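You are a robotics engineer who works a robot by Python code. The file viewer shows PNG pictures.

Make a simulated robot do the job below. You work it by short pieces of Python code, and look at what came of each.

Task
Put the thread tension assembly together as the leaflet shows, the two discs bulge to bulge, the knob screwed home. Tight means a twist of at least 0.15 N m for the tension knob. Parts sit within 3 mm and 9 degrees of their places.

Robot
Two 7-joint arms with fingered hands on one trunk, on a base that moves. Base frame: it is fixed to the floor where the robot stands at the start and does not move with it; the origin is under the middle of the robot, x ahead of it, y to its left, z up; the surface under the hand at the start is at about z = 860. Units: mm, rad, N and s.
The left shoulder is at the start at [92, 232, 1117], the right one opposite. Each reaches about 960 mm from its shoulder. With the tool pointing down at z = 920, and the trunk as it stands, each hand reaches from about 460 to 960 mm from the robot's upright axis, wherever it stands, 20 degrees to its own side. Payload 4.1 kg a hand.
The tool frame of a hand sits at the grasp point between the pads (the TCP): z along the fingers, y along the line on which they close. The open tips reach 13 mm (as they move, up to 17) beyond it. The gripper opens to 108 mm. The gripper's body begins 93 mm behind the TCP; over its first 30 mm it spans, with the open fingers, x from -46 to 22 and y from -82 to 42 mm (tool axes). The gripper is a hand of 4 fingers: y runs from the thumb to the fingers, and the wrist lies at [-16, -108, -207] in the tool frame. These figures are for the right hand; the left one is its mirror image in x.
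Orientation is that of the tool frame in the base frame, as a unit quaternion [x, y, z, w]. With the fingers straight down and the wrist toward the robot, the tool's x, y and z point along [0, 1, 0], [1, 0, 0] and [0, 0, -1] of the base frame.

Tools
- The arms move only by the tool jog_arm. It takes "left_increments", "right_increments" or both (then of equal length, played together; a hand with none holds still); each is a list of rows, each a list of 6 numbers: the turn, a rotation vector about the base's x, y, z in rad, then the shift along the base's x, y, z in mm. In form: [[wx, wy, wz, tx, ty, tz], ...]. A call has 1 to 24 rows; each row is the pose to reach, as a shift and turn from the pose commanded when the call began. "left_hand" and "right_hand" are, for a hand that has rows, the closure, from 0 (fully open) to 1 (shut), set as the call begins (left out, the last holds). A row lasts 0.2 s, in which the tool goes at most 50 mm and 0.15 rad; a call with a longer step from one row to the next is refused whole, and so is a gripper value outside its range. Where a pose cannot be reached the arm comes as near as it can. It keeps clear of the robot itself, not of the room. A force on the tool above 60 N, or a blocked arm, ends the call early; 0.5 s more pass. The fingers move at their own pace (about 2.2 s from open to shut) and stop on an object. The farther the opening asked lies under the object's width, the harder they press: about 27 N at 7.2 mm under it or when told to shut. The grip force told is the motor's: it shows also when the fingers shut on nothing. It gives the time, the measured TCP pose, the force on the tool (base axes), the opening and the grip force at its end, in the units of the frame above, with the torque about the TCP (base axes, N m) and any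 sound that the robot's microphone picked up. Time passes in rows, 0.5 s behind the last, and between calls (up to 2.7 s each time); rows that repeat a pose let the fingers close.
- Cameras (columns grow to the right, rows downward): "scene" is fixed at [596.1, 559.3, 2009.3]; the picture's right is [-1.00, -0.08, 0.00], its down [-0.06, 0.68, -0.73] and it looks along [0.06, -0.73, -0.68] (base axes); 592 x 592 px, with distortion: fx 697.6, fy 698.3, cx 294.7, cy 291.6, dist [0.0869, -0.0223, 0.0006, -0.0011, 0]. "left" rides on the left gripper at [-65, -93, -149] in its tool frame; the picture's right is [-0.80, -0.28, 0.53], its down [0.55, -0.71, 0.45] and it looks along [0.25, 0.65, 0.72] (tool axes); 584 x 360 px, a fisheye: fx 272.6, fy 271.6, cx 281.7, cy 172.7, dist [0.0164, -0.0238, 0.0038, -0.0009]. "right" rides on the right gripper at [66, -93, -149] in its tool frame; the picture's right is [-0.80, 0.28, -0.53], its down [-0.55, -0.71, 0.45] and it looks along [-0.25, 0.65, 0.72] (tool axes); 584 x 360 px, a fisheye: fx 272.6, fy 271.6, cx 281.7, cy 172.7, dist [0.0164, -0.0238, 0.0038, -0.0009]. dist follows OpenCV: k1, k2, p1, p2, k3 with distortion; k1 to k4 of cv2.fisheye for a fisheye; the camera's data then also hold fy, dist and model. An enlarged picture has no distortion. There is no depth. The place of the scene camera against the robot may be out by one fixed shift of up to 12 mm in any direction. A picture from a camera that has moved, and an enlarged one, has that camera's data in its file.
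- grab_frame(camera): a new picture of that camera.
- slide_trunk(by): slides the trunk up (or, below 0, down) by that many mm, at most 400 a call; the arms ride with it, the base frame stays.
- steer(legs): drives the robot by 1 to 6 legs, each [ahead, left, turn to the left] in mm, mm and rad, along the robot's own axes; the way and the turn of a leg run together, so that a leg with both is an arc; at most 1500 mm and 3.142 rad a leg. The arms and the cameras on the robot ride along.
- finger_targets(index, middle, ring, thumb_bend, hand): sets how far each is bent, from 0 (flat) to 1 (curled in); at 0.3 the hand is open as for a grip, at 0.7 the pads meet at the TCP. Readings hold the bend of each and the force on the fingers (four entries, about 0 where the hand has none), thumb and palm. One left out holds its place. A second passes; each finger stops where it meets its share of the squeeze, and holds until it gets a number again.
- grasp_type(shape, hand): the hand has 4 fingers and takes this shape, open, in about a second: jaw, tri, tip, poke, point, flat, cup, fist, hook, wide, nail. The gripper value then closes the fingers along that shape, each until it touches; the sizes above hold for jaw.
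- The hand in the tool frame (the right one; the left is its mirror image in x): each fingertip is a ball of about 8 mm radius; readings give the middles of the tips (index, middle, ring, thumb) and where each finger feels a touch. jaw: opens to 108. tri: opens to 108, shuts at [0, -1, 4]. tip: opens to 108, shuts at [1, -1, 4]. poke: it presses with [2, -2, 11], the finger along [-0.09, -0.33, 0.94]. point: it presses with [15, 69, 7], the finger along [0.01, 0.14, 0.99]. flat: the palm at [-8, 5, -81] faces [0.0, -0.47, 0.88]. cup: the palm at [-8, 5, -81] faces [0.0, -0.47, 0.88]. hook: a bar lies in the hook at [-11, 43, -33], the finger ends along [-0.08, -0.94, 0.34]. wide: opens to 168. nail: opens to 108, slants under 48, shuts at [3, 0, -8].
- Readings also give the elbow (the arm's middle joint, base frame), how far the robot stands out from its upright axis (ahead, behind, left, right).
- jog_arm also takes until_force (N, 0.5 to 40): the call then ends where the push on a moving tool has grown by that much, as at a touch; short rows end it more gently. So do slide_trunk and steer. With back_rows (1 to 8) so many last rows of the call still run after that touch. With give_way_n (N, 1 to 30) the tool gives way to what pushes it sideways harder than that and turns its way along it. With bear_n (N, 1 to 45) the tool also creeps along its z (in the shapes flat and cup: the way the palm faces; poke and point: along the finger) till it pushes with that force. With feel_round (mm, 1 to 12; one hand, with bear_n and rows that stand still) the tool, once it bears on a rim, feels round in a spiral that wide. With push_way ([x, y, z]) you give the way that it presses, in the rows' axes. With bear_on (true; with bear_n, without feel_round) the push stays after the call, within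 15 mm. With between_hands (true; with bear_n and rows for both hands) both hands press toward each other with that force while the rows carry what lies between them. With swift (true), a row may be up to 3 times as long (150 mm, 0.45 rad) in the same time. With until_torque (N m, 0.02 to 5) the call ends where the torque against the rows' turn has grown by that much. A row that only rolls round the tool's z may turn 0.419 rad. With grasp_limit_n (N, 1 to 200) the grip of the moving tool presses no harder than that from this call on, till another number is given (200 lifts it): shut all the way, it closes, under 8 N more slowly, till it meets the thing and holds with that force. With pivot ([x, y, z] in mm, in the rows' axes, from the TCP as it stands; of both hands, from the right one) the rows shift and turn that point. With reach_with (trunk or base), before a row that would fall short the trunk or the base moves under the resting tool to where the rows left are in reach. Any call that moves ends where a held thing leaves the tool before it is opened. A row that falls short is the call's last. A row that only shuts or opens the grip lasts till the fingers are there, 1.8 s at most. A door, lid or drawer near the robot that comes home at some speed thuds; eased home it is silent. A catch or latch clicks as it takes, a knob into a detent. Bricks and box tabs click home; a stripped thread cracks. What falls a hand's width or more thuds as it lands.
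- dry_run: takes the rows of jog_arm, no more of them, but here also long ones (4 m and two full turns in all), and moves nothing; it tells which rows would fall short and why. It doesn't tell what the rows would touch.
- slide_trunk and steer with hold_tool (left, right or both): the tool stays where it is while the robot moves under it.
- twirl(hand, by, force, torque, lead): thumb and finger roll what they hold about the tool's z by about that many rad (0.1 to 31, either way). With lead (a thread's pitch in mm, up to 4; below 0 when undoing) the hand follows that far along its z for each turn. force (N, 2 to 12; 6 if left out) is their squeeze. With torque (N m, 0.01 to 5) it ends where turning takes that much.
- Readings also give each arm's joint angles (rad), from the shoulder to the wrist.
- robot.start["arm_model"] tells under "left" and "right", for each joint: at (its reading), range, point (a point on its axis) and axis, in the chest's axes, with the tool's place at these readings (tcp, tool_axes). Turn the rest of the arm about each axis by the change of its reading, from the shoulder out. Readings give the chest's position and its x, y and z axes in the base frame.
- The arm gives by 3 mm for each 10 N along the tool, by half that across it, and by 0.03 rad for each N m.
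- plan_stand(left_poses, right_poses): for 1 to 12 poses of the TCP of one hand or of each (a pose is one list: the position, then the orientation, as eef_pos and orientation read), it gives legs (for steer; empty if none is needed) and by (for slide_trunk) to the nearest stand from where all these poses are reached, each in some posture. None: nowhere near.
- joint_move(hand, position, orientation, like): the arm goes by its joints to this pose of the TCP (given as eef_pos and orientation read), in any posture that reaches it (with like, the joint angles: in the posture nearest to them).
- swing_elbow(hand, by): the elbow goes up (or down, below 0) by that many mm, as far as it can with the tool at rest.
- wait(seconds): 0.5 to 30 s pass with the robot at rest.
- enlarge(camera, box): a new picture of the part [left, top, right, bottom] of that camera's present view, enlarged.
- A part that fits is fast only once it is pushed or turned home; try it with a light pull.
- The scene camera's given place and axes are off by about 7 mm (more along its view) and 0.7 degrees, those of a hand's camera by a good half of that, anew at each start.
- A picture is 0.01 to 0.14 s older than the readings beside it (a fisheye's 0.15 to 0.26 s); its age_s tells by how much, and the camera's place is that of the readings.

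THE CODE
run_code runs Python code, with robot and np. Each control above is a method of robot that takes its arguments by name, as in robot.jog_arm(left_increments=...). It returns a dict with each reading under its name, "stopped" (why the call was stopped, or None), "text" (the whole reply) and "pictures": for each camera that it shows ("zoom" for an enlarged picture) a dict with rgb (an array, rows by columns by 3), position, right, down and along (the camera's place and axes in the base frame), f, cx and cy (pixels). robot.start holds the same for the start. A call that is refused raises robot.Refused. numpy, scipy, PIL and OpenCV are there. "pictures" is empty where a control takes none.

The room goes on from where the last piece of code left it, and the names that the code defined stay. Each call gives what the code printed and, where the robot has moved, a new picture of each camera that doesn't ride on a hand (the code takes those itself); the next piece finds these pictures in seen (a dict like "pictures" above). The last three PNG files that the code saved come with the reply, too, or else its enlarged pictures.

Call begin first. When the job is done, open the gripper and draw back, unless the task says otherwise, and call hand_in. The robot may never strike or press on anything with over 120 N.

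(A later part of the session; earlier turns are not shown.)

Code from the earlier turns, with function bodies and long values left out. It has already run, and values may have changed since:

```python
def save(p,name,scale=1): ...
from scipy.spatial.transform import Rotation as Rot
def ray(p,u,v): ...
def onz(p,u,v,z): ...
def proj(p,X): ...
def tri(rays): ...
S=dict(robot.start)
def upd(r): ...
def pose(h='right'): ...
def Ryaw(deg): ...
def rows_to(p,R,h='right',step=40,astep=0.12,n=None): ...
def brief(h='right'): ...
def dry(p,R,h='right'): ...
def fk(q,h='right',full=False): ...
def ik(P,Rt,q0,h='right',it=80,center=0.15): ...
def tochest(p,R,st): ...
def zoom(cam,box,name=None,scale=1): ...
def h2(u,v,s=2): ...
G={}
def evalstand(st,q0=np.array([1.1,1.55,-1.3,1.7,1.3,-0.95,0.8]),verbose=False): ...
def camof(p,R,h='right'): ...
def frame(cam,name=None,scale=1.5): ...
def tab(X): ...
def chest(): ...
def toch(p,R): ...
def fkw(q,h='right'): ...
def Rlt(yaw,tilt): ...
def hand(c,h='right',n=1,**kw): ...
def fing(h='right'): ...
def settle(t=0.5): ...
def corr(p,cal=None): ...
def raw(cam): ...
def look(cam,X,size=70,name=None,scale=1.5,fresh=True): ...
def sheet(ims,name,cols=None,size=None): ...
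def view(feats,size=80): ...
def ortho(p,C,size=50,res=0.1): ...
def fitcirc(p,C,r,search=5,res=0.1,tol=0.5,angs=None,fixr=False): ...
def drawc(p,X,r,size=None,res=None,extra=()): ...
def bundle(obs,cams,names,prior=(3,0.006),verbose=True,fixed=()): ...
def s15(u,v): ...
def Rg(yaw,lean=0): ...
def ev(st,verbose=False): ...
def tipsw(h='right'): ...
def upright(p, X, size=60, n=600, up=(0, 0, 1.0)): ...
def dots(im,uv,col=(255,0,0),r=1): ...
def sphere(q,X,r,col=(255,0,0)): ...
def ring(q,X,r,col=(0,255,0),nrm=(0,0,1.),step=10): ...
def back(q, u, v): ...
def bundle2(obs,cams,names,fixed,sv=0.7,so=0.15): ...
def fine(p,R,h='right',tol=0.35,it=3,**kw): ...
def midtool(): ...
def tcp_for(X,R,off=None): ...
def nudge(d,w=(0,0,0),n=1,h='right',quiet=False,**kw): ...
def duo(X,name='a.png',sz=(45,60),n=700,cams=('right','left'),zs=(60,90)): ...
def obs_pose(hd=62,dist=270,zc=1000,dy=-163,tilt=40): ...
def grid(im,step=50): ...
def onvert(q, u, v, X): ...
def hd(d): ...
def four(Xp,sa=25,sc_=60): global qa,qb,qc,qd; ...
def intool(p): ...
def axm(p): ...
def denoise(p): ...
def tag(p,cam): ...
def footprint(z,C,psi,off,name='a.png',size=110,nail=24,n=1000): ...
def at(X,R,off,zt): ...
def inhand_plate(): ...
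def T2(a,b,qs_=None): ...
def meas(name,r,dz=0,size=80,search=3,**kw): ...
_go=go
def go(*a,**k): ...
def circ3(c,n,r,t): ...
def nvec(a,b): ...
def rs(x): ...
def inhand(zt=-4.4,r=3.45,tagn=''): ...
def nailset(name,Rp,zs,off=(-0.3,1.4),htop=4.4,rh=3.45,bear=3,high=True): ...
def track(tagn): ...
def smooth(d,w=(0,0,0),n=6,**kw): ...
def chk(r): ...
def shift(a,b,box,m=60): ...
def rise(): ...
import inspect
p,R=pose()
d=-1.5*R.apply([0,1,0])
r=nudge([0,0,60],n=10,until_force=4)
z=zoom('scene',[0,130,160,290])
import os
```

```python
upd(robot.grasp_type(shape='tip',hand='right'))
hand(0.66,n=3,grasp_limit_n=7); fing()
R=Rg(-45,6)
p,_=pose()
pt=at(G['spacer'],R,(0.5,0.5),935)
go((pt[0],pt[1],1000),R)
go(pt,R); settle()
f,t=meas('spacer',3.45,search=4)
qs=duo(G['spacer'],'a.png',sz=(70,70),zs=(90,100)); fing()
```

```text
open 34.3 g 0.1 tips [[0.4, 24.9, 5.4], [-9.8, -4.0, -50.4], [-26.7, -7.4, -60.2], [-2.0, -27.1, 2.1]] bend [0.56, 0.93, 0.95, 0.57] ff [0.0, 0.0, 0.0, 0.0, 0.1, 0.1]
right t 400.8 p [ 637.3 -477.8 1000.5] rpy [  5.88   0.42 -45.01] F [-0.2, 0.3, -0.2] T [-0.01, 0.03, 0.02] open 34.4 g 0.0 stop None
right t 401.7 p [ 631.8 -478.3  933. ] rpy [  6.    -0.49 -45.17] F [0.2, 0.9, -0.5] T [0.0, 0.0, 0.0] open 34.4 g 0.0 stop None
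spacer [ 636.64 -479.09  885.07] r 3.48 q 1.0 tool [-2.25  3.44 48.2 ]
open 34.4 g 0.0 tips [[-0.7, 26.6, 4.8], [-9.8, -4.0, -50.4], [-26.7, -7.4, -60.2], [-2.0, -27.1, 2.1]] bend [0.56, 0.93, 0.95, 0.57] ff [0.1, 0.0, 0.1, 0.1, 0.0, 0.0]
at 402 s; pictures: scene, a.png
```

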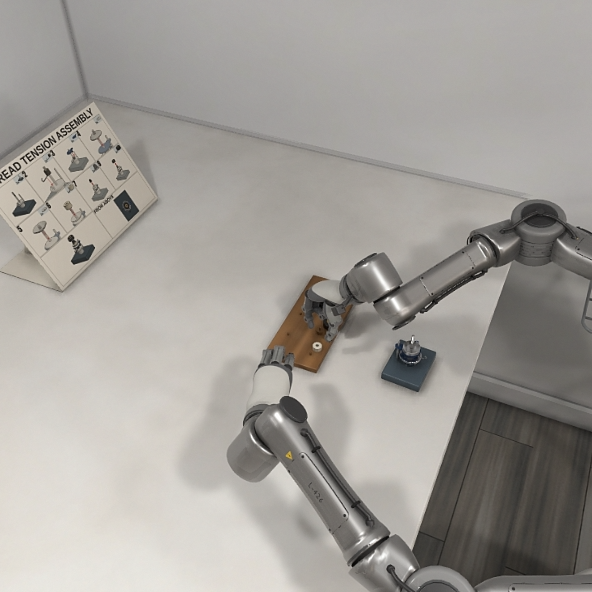

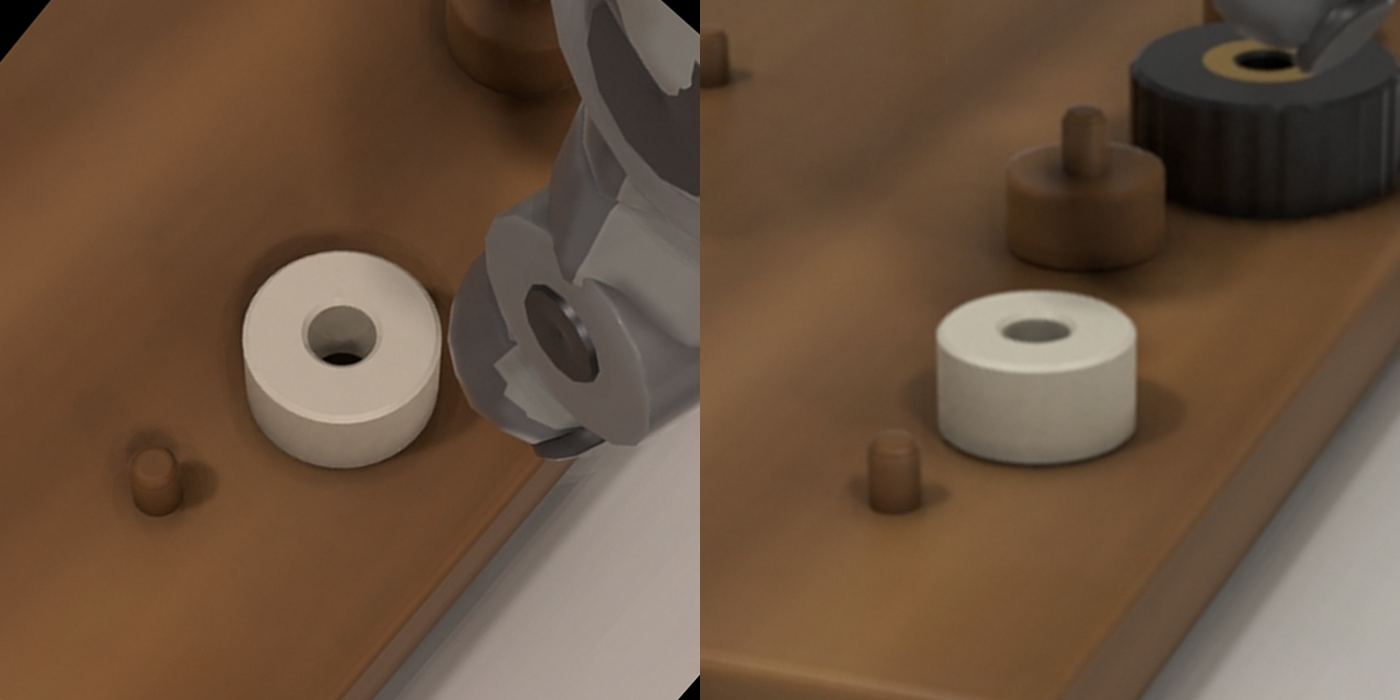

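```python
G['spacer']=np.array([636.2,-478.6,885.2])
R=Rg(-45,6)
pt=tcp_for(G['spacer']+[0,0,14],R,np.array([0,0,3.6])); print(pt)
p,Rc=pose(); smooth(pt-p,(R*Rc.inv()).as_rotvec(),n=8); settle(); brief()
f,t=meas('spacer',3.45,search=3)
print(tipsw())
qs=duo(G['spacer'],'a.png',sz=(70,80),zs=(90,110)); fing()
```

```text
[ 635.93 -478.87  902.78]
right t 404.6 p [ 637.1 -477.4  904.1] rpy [  6.52   0.17 -45.24] F [-0.5, -0.8, -0.5] T [-0.01, -0.03, -0.01] open 34.4 g 0.1 stop None
spacer [ 637.31 -479.56  885.2 ] r 3.49 q 0.84 tool [-3.5   1.74 18.62]
[[ 655.71 -496.38  899.17]
 [ 623.41 -485.55  953.07]
 [ 608.32 -495.76  960.9 ]
 [ 616.77 -459.39  901.87]]
open 34.4 g 0.1 tips [[-0.7, 26.6, 4.8], [-9.8, -4.0, -50.4], [-26.7, -7.4, -60.2], [-2.0, -27.1, 2.1]] bend [0.56, 0.93, 0.95, 0.57] ff [0.1, 0.0, 0.1, 0.0, 0.0, 0.0]
at 405 s; pictures: scene, a.png
```

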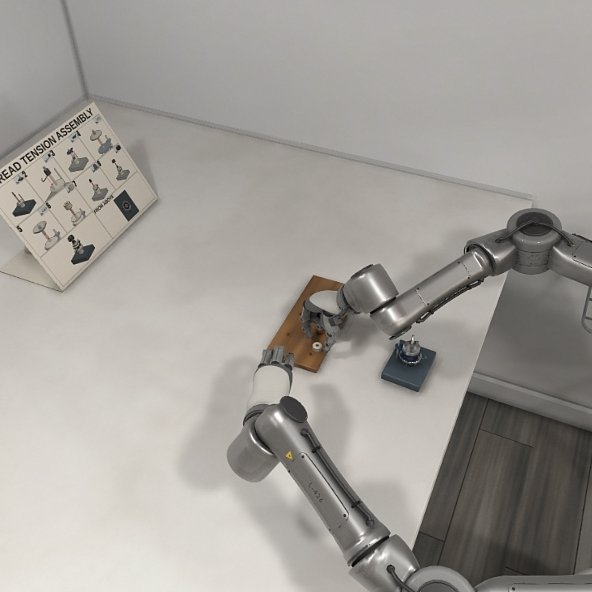

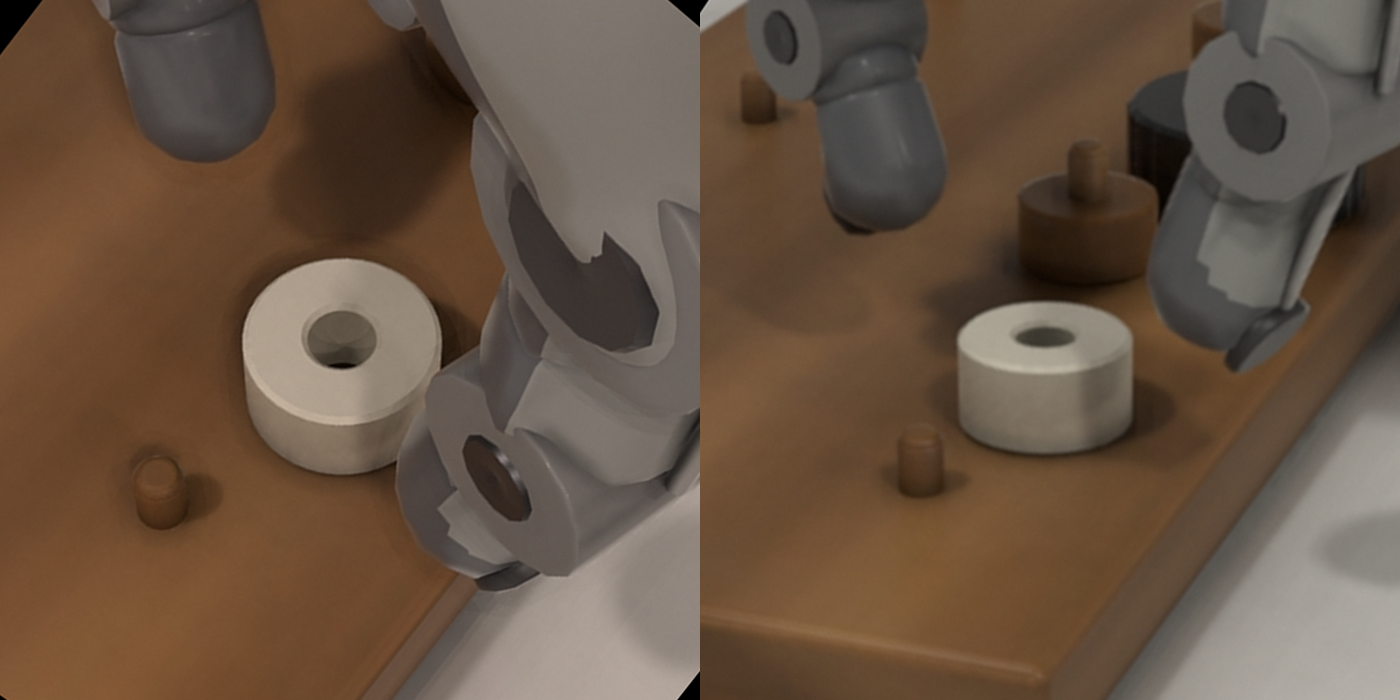

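```python
hand(0.74,n=2); settle(); fing()
print(tipsw())
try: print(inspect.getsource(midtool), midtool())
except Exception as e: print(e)
```

```text
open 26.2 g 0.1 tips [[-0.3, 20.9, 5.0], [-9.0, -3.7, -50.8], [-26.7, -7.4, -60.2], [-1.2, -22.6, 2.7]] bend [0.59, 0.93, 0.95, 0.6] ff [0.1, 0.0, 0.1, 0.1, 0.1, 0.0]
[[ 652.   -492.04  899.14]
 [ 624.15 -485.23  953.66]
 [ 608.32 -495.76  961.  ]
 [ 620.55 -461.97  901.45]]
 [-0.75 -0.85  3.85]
at 406 s; pictures: scene
```

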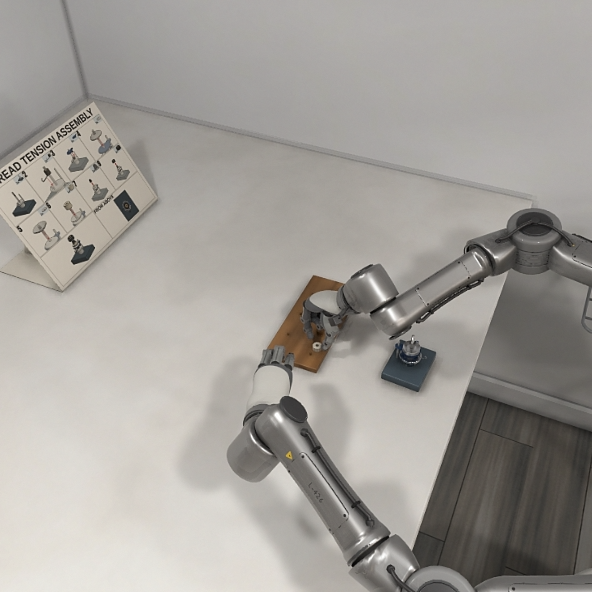

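```python
def Rq(yaw,lean=0,tilt=0): return Rg(yaw,lean)*Rot.from_rotvec([-np.radians(tilt),0,0])
hand(0.70,n=2)
f,t=meas('spacer',3.45,search=3)
p,Rc=pose(); X=f['X']; R=Rq(-45,6,2.5)
pt=tcp_for(X+[0,0,4],R,np.array([-0.2,-0.4,3.9])); print(pt)
smooth(pt-p,(R*Rc.inv()).as_rotvec(),n=8); settle(); brief()
f,t=meas('spacer',3.45,search=3)
tw=tipsw(); print(tw[[0,3]], 'mid err', (tw[0]+tw[3])/2-f['X'])
qs=duo(G['spacer'],'a.png',sz=(70,80),zs=(90,110)); fing()
```

```text
spacer [ 637.31 -479.55  885.2 ] r 3.49 q 0.9 tool [-3.48  1.74 18.72]
[ 637.32 -479.86  893.11]
right t 409.4 p [ 636.5 -479.3  893.6] rpy [  5.79  -2.52 -45.12] F [-0.1, 0.5, 0.1] T [-0.02, 0.03, -0.02] open 29.8 g 0.1 stop None
spacer [ 636.55 -478.31  885.2 ] r 3.52 q 0.84 tool [-0.11 -1.03  8.39]
[[ 653.24 -495.52  889.54]
 [ 617.88 -463.43  890.41]] mid err [-0.99 -1.16  4.77]
open 29.8 g 0.1 tips [[-0.1, 23.1, 5.1], [-9.0, -3.7, -50.8], [-26.7, -7.4, -60.2], [-2.2, -24.5, 1.9]] bend [0.58, 0.93, 0.95, 0.59] ff [0.0, 0.1, 0.0, 0.1, 0.0, 0.1]
at 409 s; pictures: scene, a.png
```

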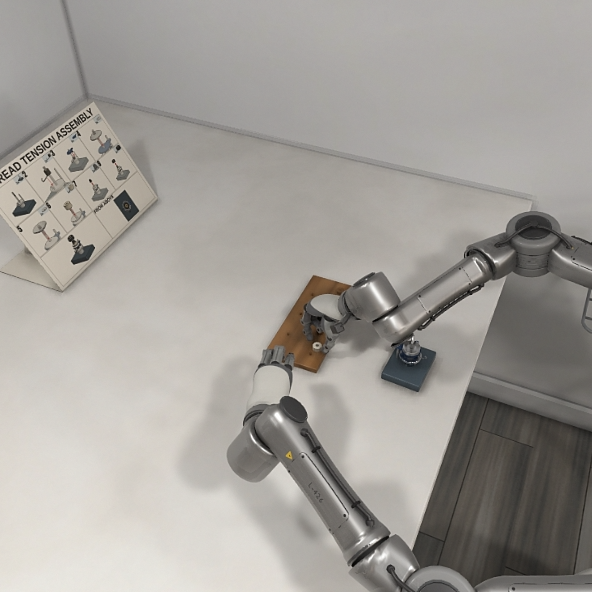

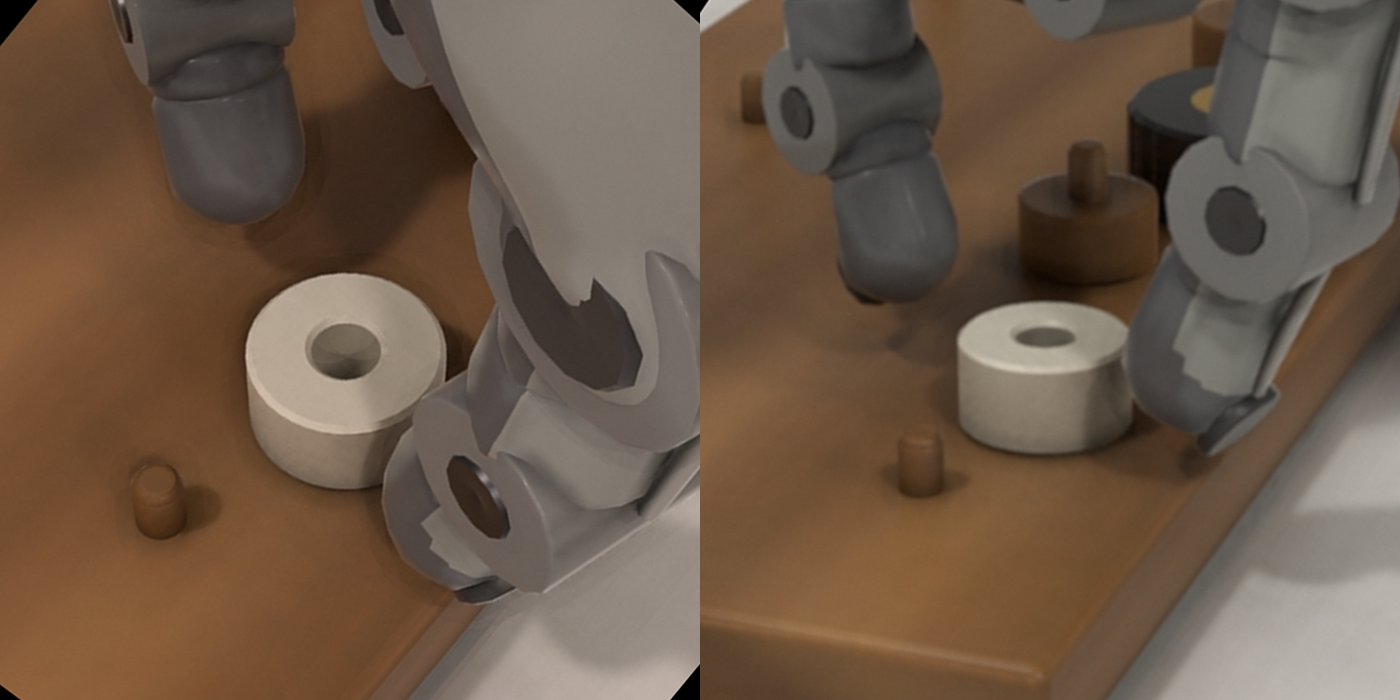

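```python
r=nudge([0.3,0.4,-8],n=12,until_force=1.8); settle(); brief()
f,t=meas('spacer',3.45,search=3)
tw=tipsw(); print(tw[[0,3]], 'mid err', (tw[0]+tw[3])/2-f['X'])
qs=duo(G['spacer'],'a.png',sz=(70,80),zs=(90,110)); fing()
```

```text
right t 412.4 p [ 636.7 -478.6  886.9] rpy [  5.79  -2.52 -45.12] F [-0.9, -0.1, 1.0] T [0.0, 0.04, 0.02] open 30.0 g 0.1 stop stopped in row 12 (right hand): the force on the tool changed by as much as was asked; the commanded pose now lies on the row's line, as far along as the tool got
right t 412.9 p [ 636.9 -478.8  887.5] rpy [  5.79  -2.52 -45.12] F [-0.5, 0.6, 0.6] T [0.01, -0.01, 0.01] open 30.1 g 0.1 stop None
spacer [ 636.88 -479.35  885.2 ] r 3.52 q 0.88 tool [-0.63  0.27  2.26]
[[ 653.64 -495.02  883.44]
 [ 618.28 -462.93  884.31]] mid err [-0.92  0.37 -1.33]
open 30.1 g 0.1 tips [[-0.1, 23.1, 5.1], [-9.0, -3.7, -50.8], [-26.7, -7.4, -60.2], [-2.2, -24.5, 1.9]] bend [0.58, 0.93, 0.95, 0.59] ff [0.0, 0.0, 0.0, 0.0, 0.3, 0.0]
at 413 s; pictures: scene, a.png
```

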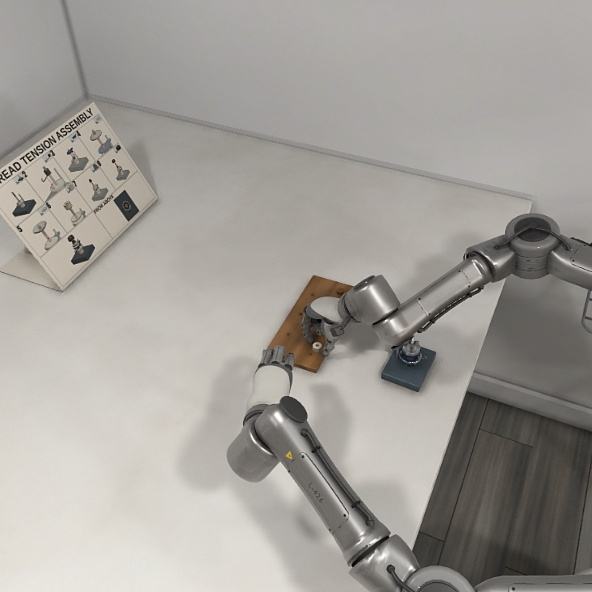

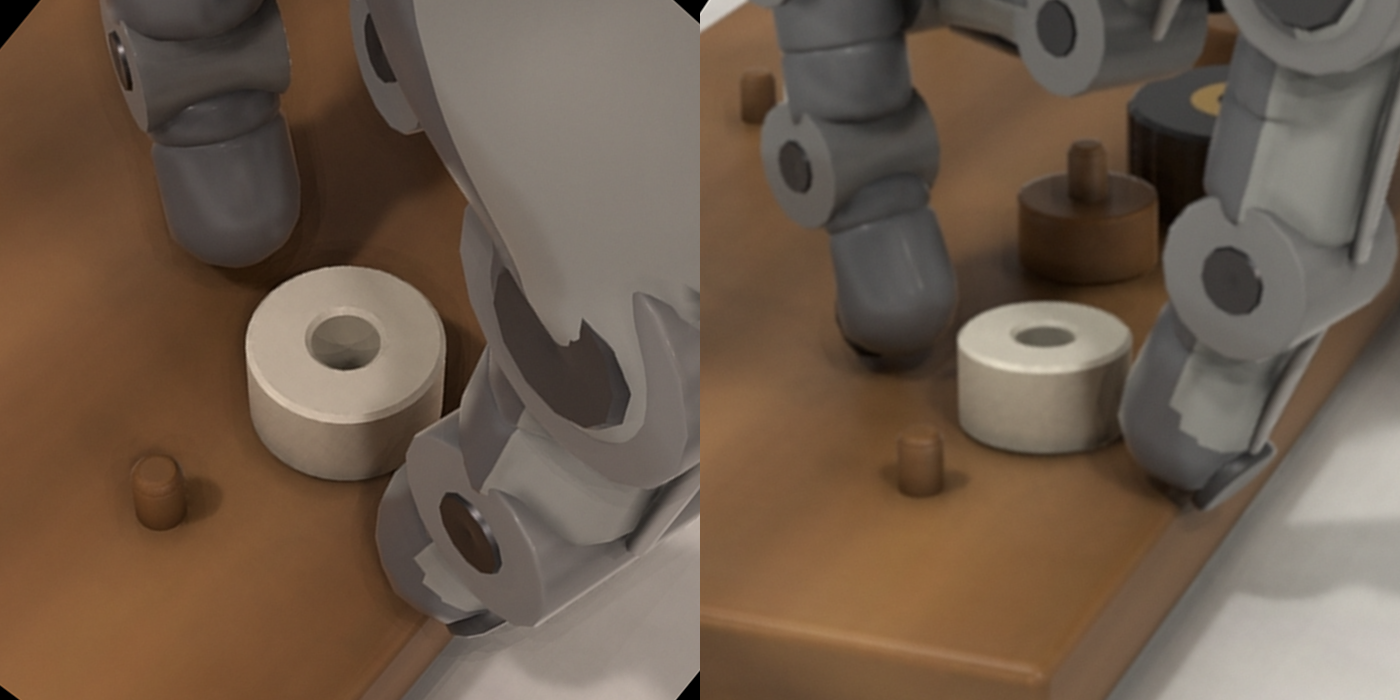

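```python
hand(1.0,n=6,grasp_limit_n=7); settle(); brief(); fing()
f,t=meas('spacer',3.45,search=3)
tw=tipsw(); print(tw[[0,3]], 'mid err', (tw[0]+tw[3])/2-f['X'])
qs=duo(G['spacer'],'a.png',sz=(70,80),zs=(90,110))
```

```text
right t 415.7 p [ 636.7 -478.6  887.5] rpy [  5.79  -2.52 -45.12] F [-1.0, 0.8, 0.1] T [0.03, 0.02, -0.04] open 11.8 g 7.5 stop None
open 11.8 g 7.5 tips [[2.7, 9.1, 5.4], [-8.9, -2.7, -63.1], [-27.3, -4.7, -70.7], [-0.8, -21.5, 3.2]] bend [0.68, 1.0, 1.0, 0.6] ff [6.6, 0.1, 0.0, 0.1, 8.0, 0.1]
spacer [ 632.94 -476.06  885.2 ] r 3.53 q 0.93 tool [-1.08 -4.55  2.  ]
[[ 645.56 -482.92  882.8 ]
 [ 621.31 -463.82  883.29]] mid err [ 0.5   2.7  -2.15]
at 416 s; pictures: scene, a.png
```

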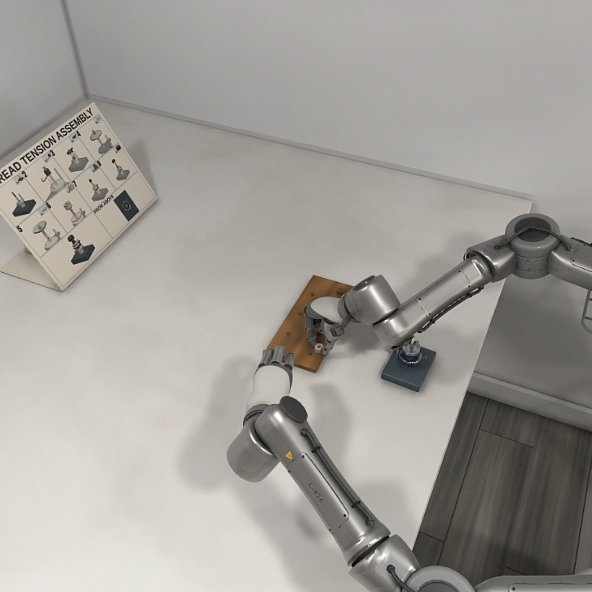

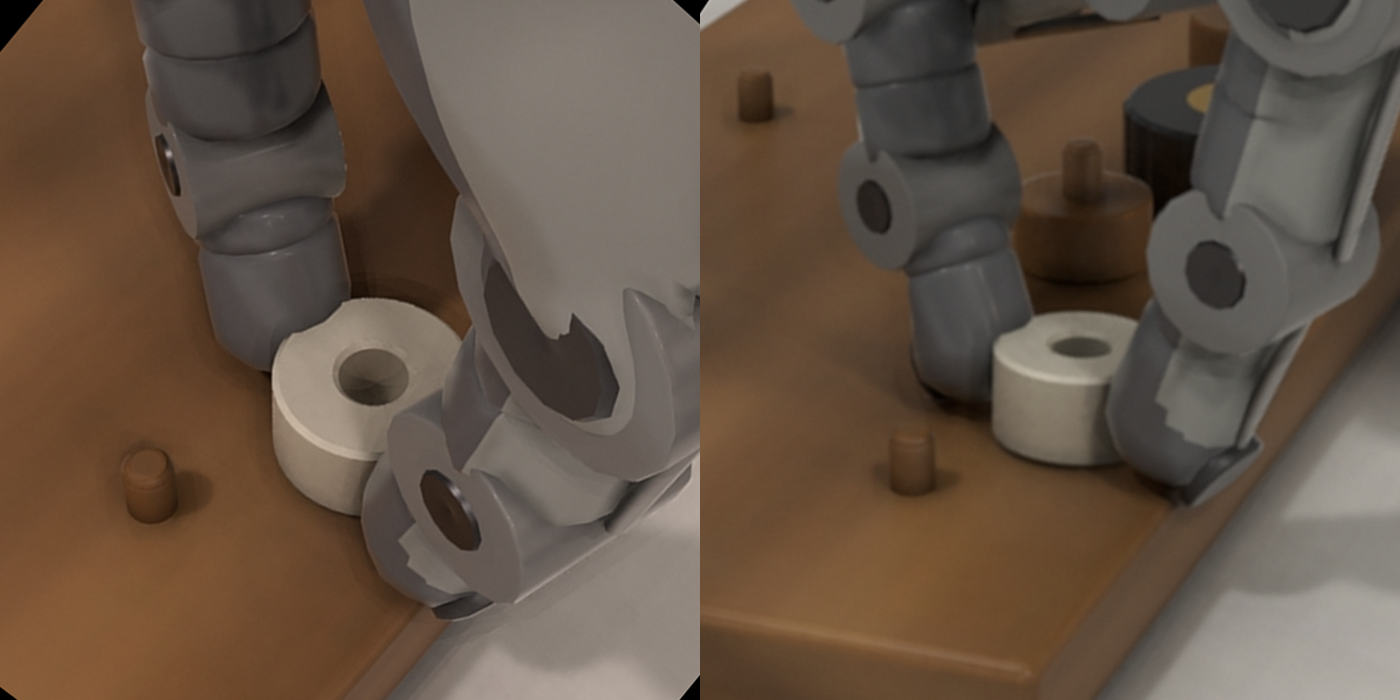

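```python
nudge([0,0,4],n=4); settle(); brief(); fing()
def inh(r=3.45,guess=(0,-4,2),size=70,search=3):
    p,R=pose(); X=p+R.apply(guess); z=look('right',X,size); f=fitcirc(z,X,r,search=search); t=R.inv().apply(f['X']-p)
    print('t',S['time'],'hole',t,'r',round(f['r'],2),'q',round(f['q'],2),'open',S['right_opening'],'ff',S['right_finger forces'][0],S['right_finger forces'][4],'z',p[2]); return t
inh()
qs=duo(G['spacer'],'a.png',sz=(70,80),zs=(90,110))
```

```text
right t 416.7 p [ 637.2 -480.7  890.4] rpy [  5.79  -2.52 -45.12] F [0.3, 0.6, 0.4] T [0.0, 0.01, -0.01] open 11.8 g 7.0 stop None
right t 417.2 p [ 637.3 -480.6  890.3] rpy [  5.79  -2.52 -45.12] F [0.6, 0.1, 0.2] T [0.01, -0.02, 0.01] open 11.8 g 6.8 stop None
open 11.8 g 6.8 tips [[2.7, 9.1, 5.4], [-8.9, -2.7, -63.1], [-27.3, -4.7, -70.7], [-0.4, -20.7, 3.5]] bend [0.67, 1.0, 1.0, 0.6] ff [7.1, 0.0, 0.1, 0.0, 6.9, 0.0]
t 417.2 hole [-1.19 -4.16  1.87] r 3.52 q 0.93 open 11.8 ff 7.1 6.9 z 890.3
at 417 s; pictures: scene, a.png
```

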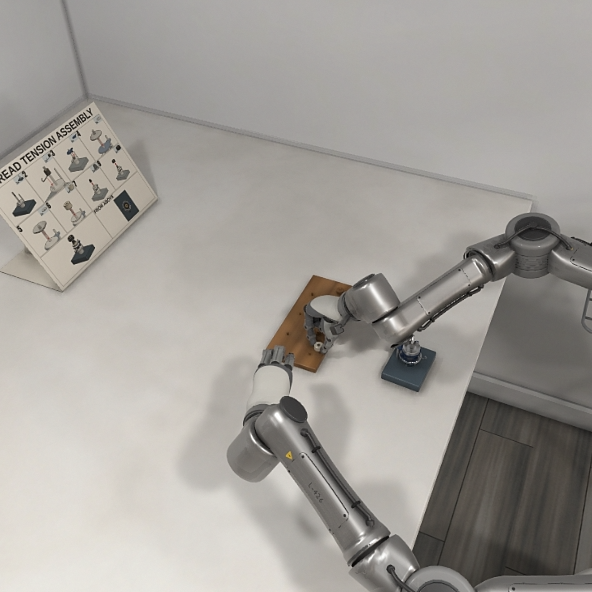

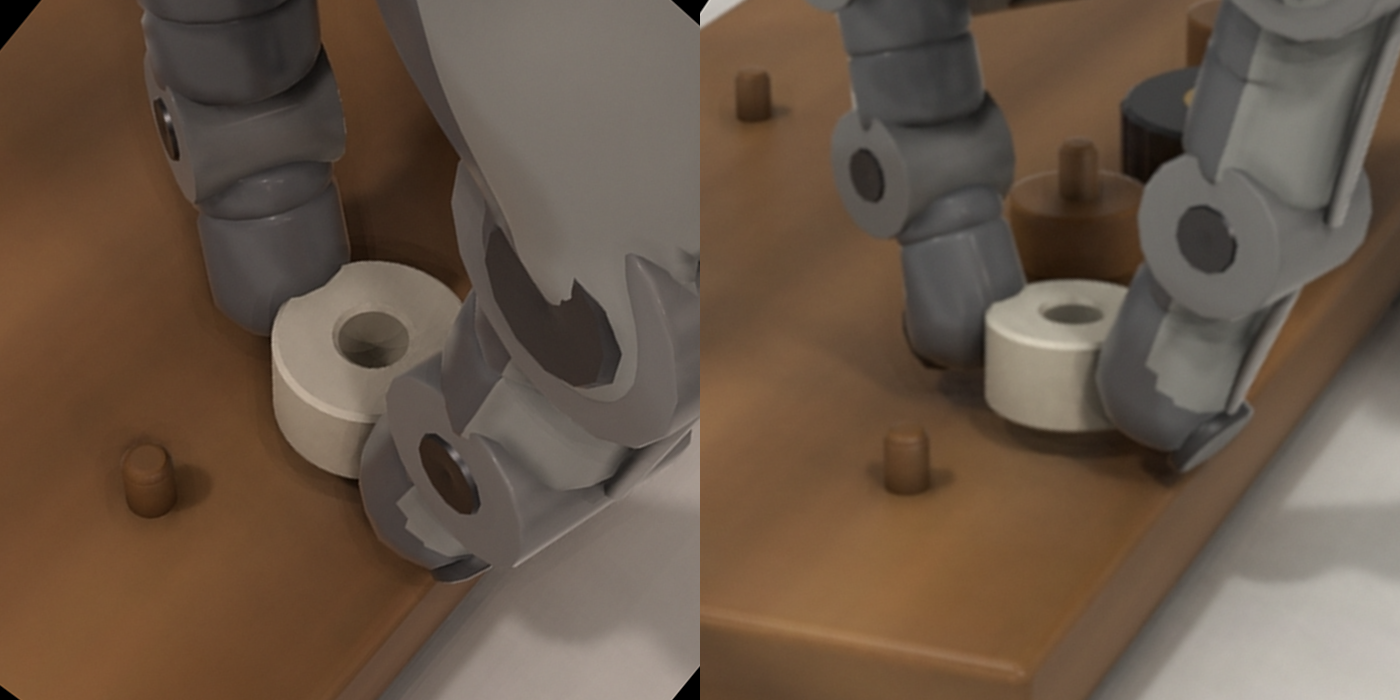

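```python
chk(smooth([4,-5,2],n=3)); chk(smooth([-4,5,-1],n=3)); settle(2); inh()
chk(smooth([0,0,2],w=(0,0,np.radians(-13)),n=4)); settle(1); inh(); fing(); brief()
```

```text
t 421.2 hole [-1.21 -4.15  1.87] r 3.52 q 0.93 open 11.8 ff 6.9 7.0 z 891.4
t 423.3 hole [-1.23 -4.15  1.87] r 3.54 q 0.86 open 11.8 ff 7.0 7.0 z 893.8
open 11.8 g 7.2 tips [[2.7, 9.1, 5.4], [-8.9, -2.7, -63.1], [-27.3, -4.7, -70.7], [-0.4, -20.7, 3.5]] bend [0.67, 1.0, 1.0, 0.6] ff [7.0, 0.0, 0.0, 0.0, 7.0, 0.0]
right t 423.3 p [ 636.9 -479.   893.8] rpy [  5.68  -2.68 -58.38] F [-0.1, -0.3, -0.7] T [0.01, 0.03, 0.0] open 11.8 g 7.2 stop None
at 423 s; pictures: scene, 1038_zoom.png, 1042_zoom.png
```

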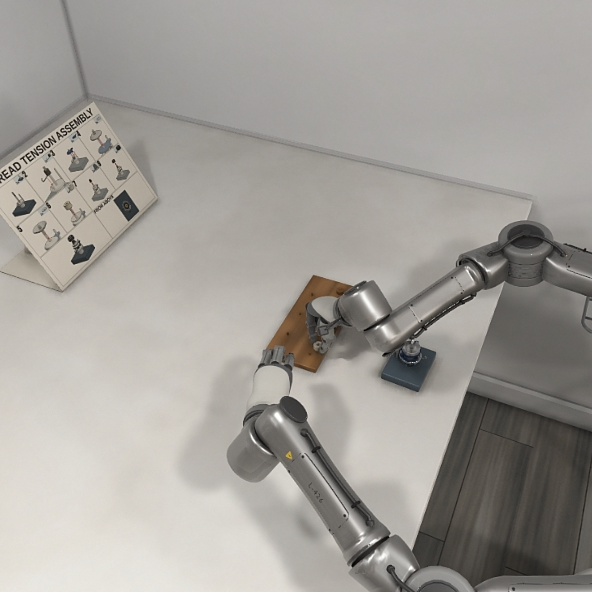

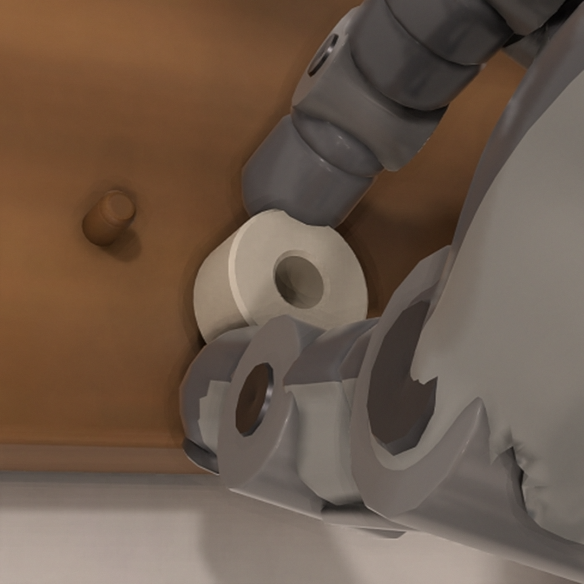

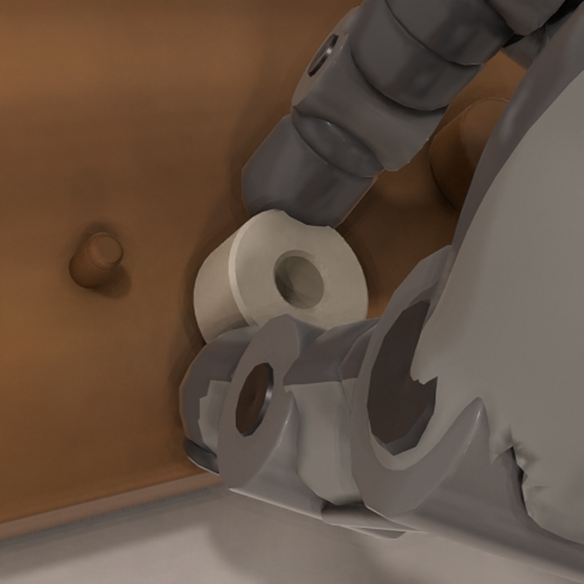

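```python
HS=np.array([-1.2,-4.15,1.9])
chk(smooth([0,0,98],n=12)); inh()
p,R=pose(); tgt=G['posttop']+[0,0,11+8]   # spacer top
d=tgt-(p+R.apply(HS)); dz=d[2]; d[2]=0
chk(smooth(d,n=16)); inh()
pL,RL=obs_pose(hd=62); go(pL,RL,'left')
chk(smooth([0,0,dz],n=5)); settle(); brief()
p,R=pose(); print('spacer top',p+R.apply(HS))
qs=duo(G['posttop']+[0,0,8],'a.png',sz=(50,60))
```

```text
t 426.3 hole [-1.29 -4.11  1.87] r 3.53 q 0.88 open 11.8 ff 7.1 6.9 z 991.2
t 430.0 hole [-1.45 -4.47  1.83] r 3.54 q 0.89 open 11.7 ff 3.9 3.7 z 991.7
left t 431.3 p [ 596.8 -385.   943.8] rpy [   0.24  -39.91 -101.07] F [0.2, 0.3, 0.4] T [-0.03, 0.01, 0.04] open 107.8 g 0.1 stop None
right t 433.0 p [ 441.8 -449.4  983.9] rpy [  5.68  -2.68 -58.38] F [0.4, 1.0, -0.3] T [-0.01, 0.01, -0.02] open 11.7 g 3.4 stop None
spacer top [ 438.82 -446.48  981.7 ]
at 433 s; pictures: scene, a.png
```

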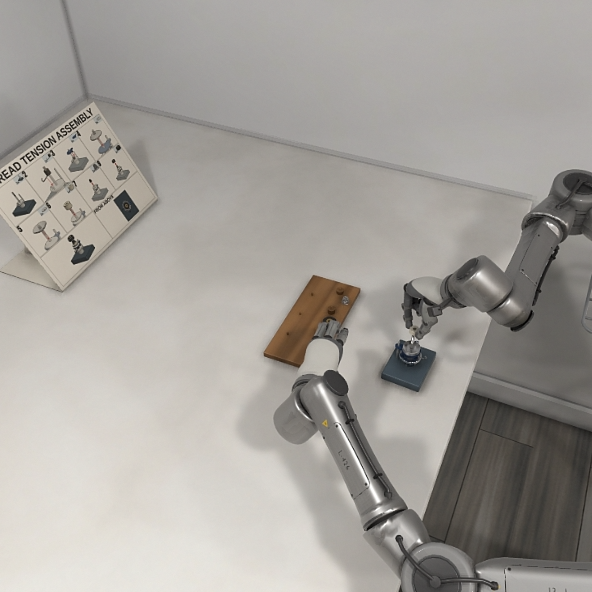

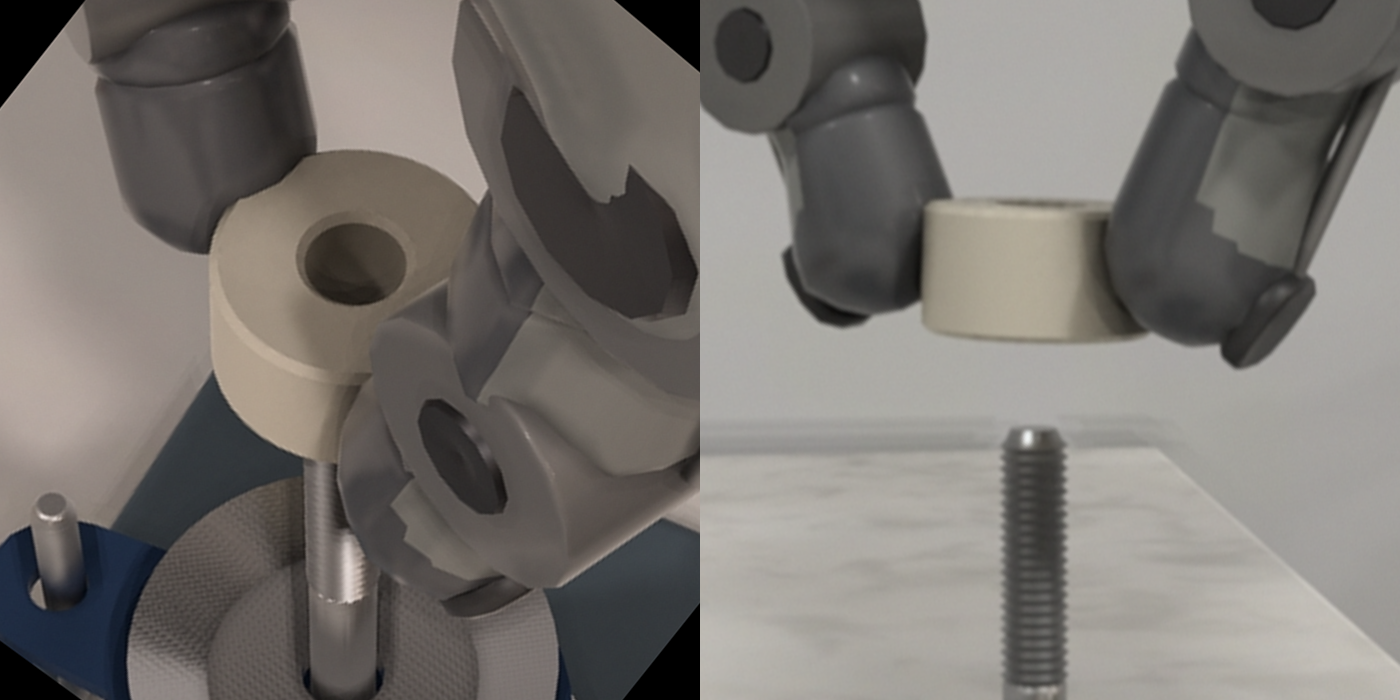

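```python
chk(smooth([0.7,0.1,-5],n=5)); settle(); brief(); fing()
qs=duo(G['posttop']+[0,0,4],'a.png',sz=(50,60))
```

```text
right t 434.7 p [ 442.5 -450.4  979.3] rpy [  5.68  -2.68 -58.38] F [0.1, -0.3, 0.4] T [0.05, -0.01, -0.02] open 11.7 g 3.5 stop None
open 11.7 g 3.5 tips [[0.6, 9.5, 4.4], [-9.0, -4.1, -58.2], [-26.6, -6.0, -66.4], [-0.8, -21.7, 3.1]] bend [0.67, 0.98, 1.0, 0.61] ff [3.8, 0.0, 0.0, 0.1, 3.7, 0.1]
at 435 s; pictures: scene, a.png
```

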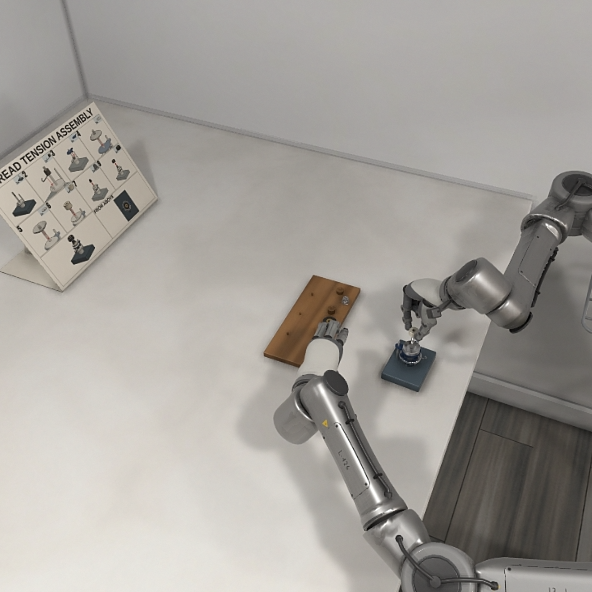

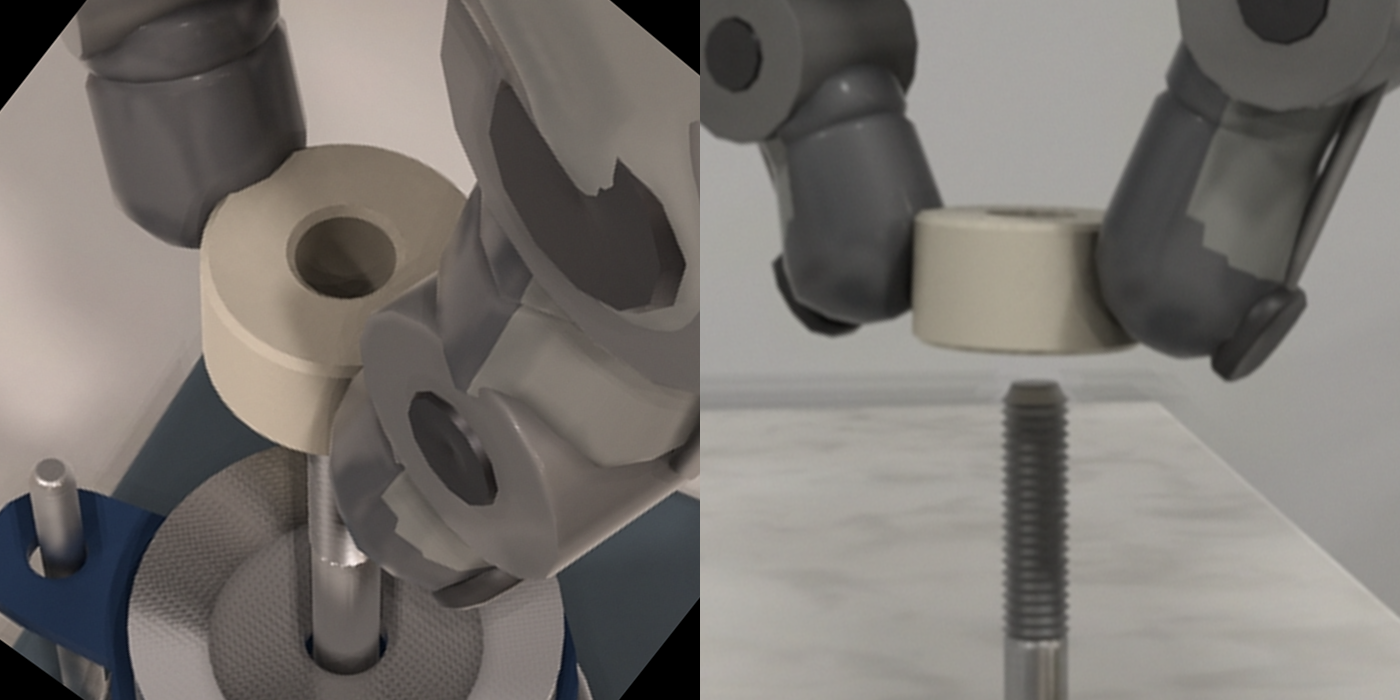

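```python
r=nudge([0,0.4,-8],n=11,until_force=1.8); fing()
qs=duo(G['posttop']+[0,0,0],'a.png',sz=(50,60))
```

```text
right t 437.1 p [ 442.4 -448.6  973. ] rpy [  5.68  -2.68 -58.38] F [-0.4, 0.2, -0.3] T [-0.01, 0.01, 0.03] open 11.7 g 2.8 stop None
open 11.7 g 2.8 tips [[0.6, 9.5, 4.4], [-9.0, -4.1, -58.2], [-26.6, -6.0, -66.4], [-1.6, -22.0, 3.4]] bend [0.67, 0.98, 1.0, 0.61] ff [4.0, 0.1, 0.0, 0.0, 3.7, 0.0]
at 437 s; pictures: scene, a.png
```

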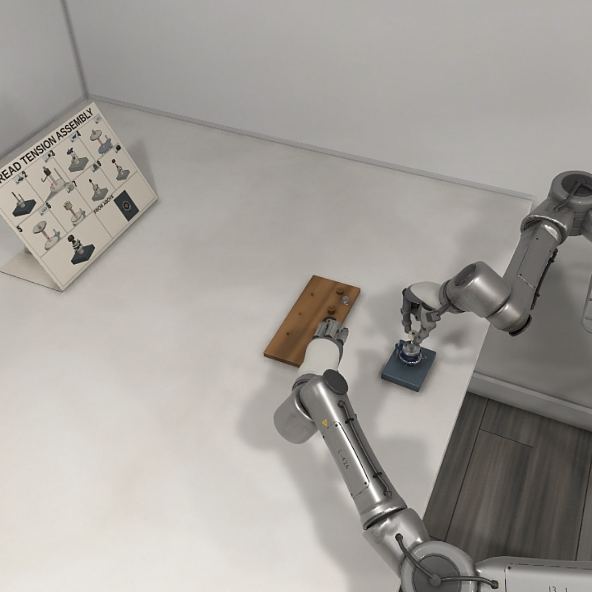

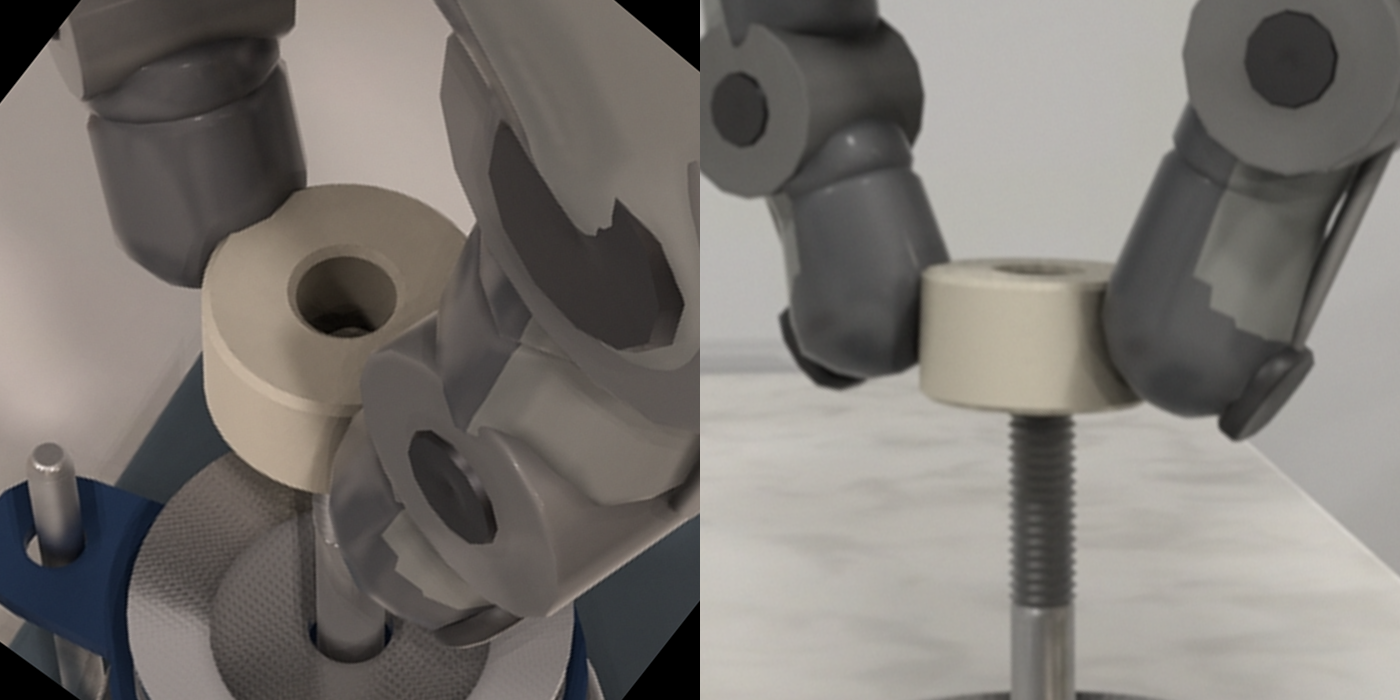

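```python
r=nudge([0,0,-14],n=14,until_force=2.0); fing(); chk(r)
r=nudge([0,0,-14],n=14,until_force=2.0); fing()
qs=duo(G['posttop']+[0,0,-20],'a.png',sz=(60,80),zs=(80,110))
```

```text
right t 440.1 p [ 443.  -448.3  957.8] rpy [  5.68  -2.68 -58.38] F [0.0, 0.2, -0.8] T [0.0, 0.01, 0.03] open 11.7 g 2.9 stop None
open 11.7 g 2.9 tips [[0.6, 9.5, 4.4], [-9.0, -4.1, -58.2], [-26.6, -6.0, -66.4], [-1.6, -22.0, 3.4]] bend [0.67, 0.98, 1.0, 0.61] ff [4.0, 0.0, 0.0, 0.1, 3.9, 0.0]
right t 443.3 p [ 443.2 -448.2  944.4] rpy [  5.68  -2.68 -58.38] F [0.6, 0.9, 0.4] T [0.0, 0.0, -0.01] open 13.8 g 2.8 stop None
open 13.8 g 2.8 tips [[0.6, 9.5, 4.4], [-9.0, -4.1, -58.2], [-26.9, -6.8, -66.2], [-1.2, -21.0, 3.3]] bend [0.67, 0.97, 0.99, 0.6] ff [4.1, 0.0, 0.0, 0.0, 4.0, 0.0]
at 443 s; pictures: scene, a.png
```

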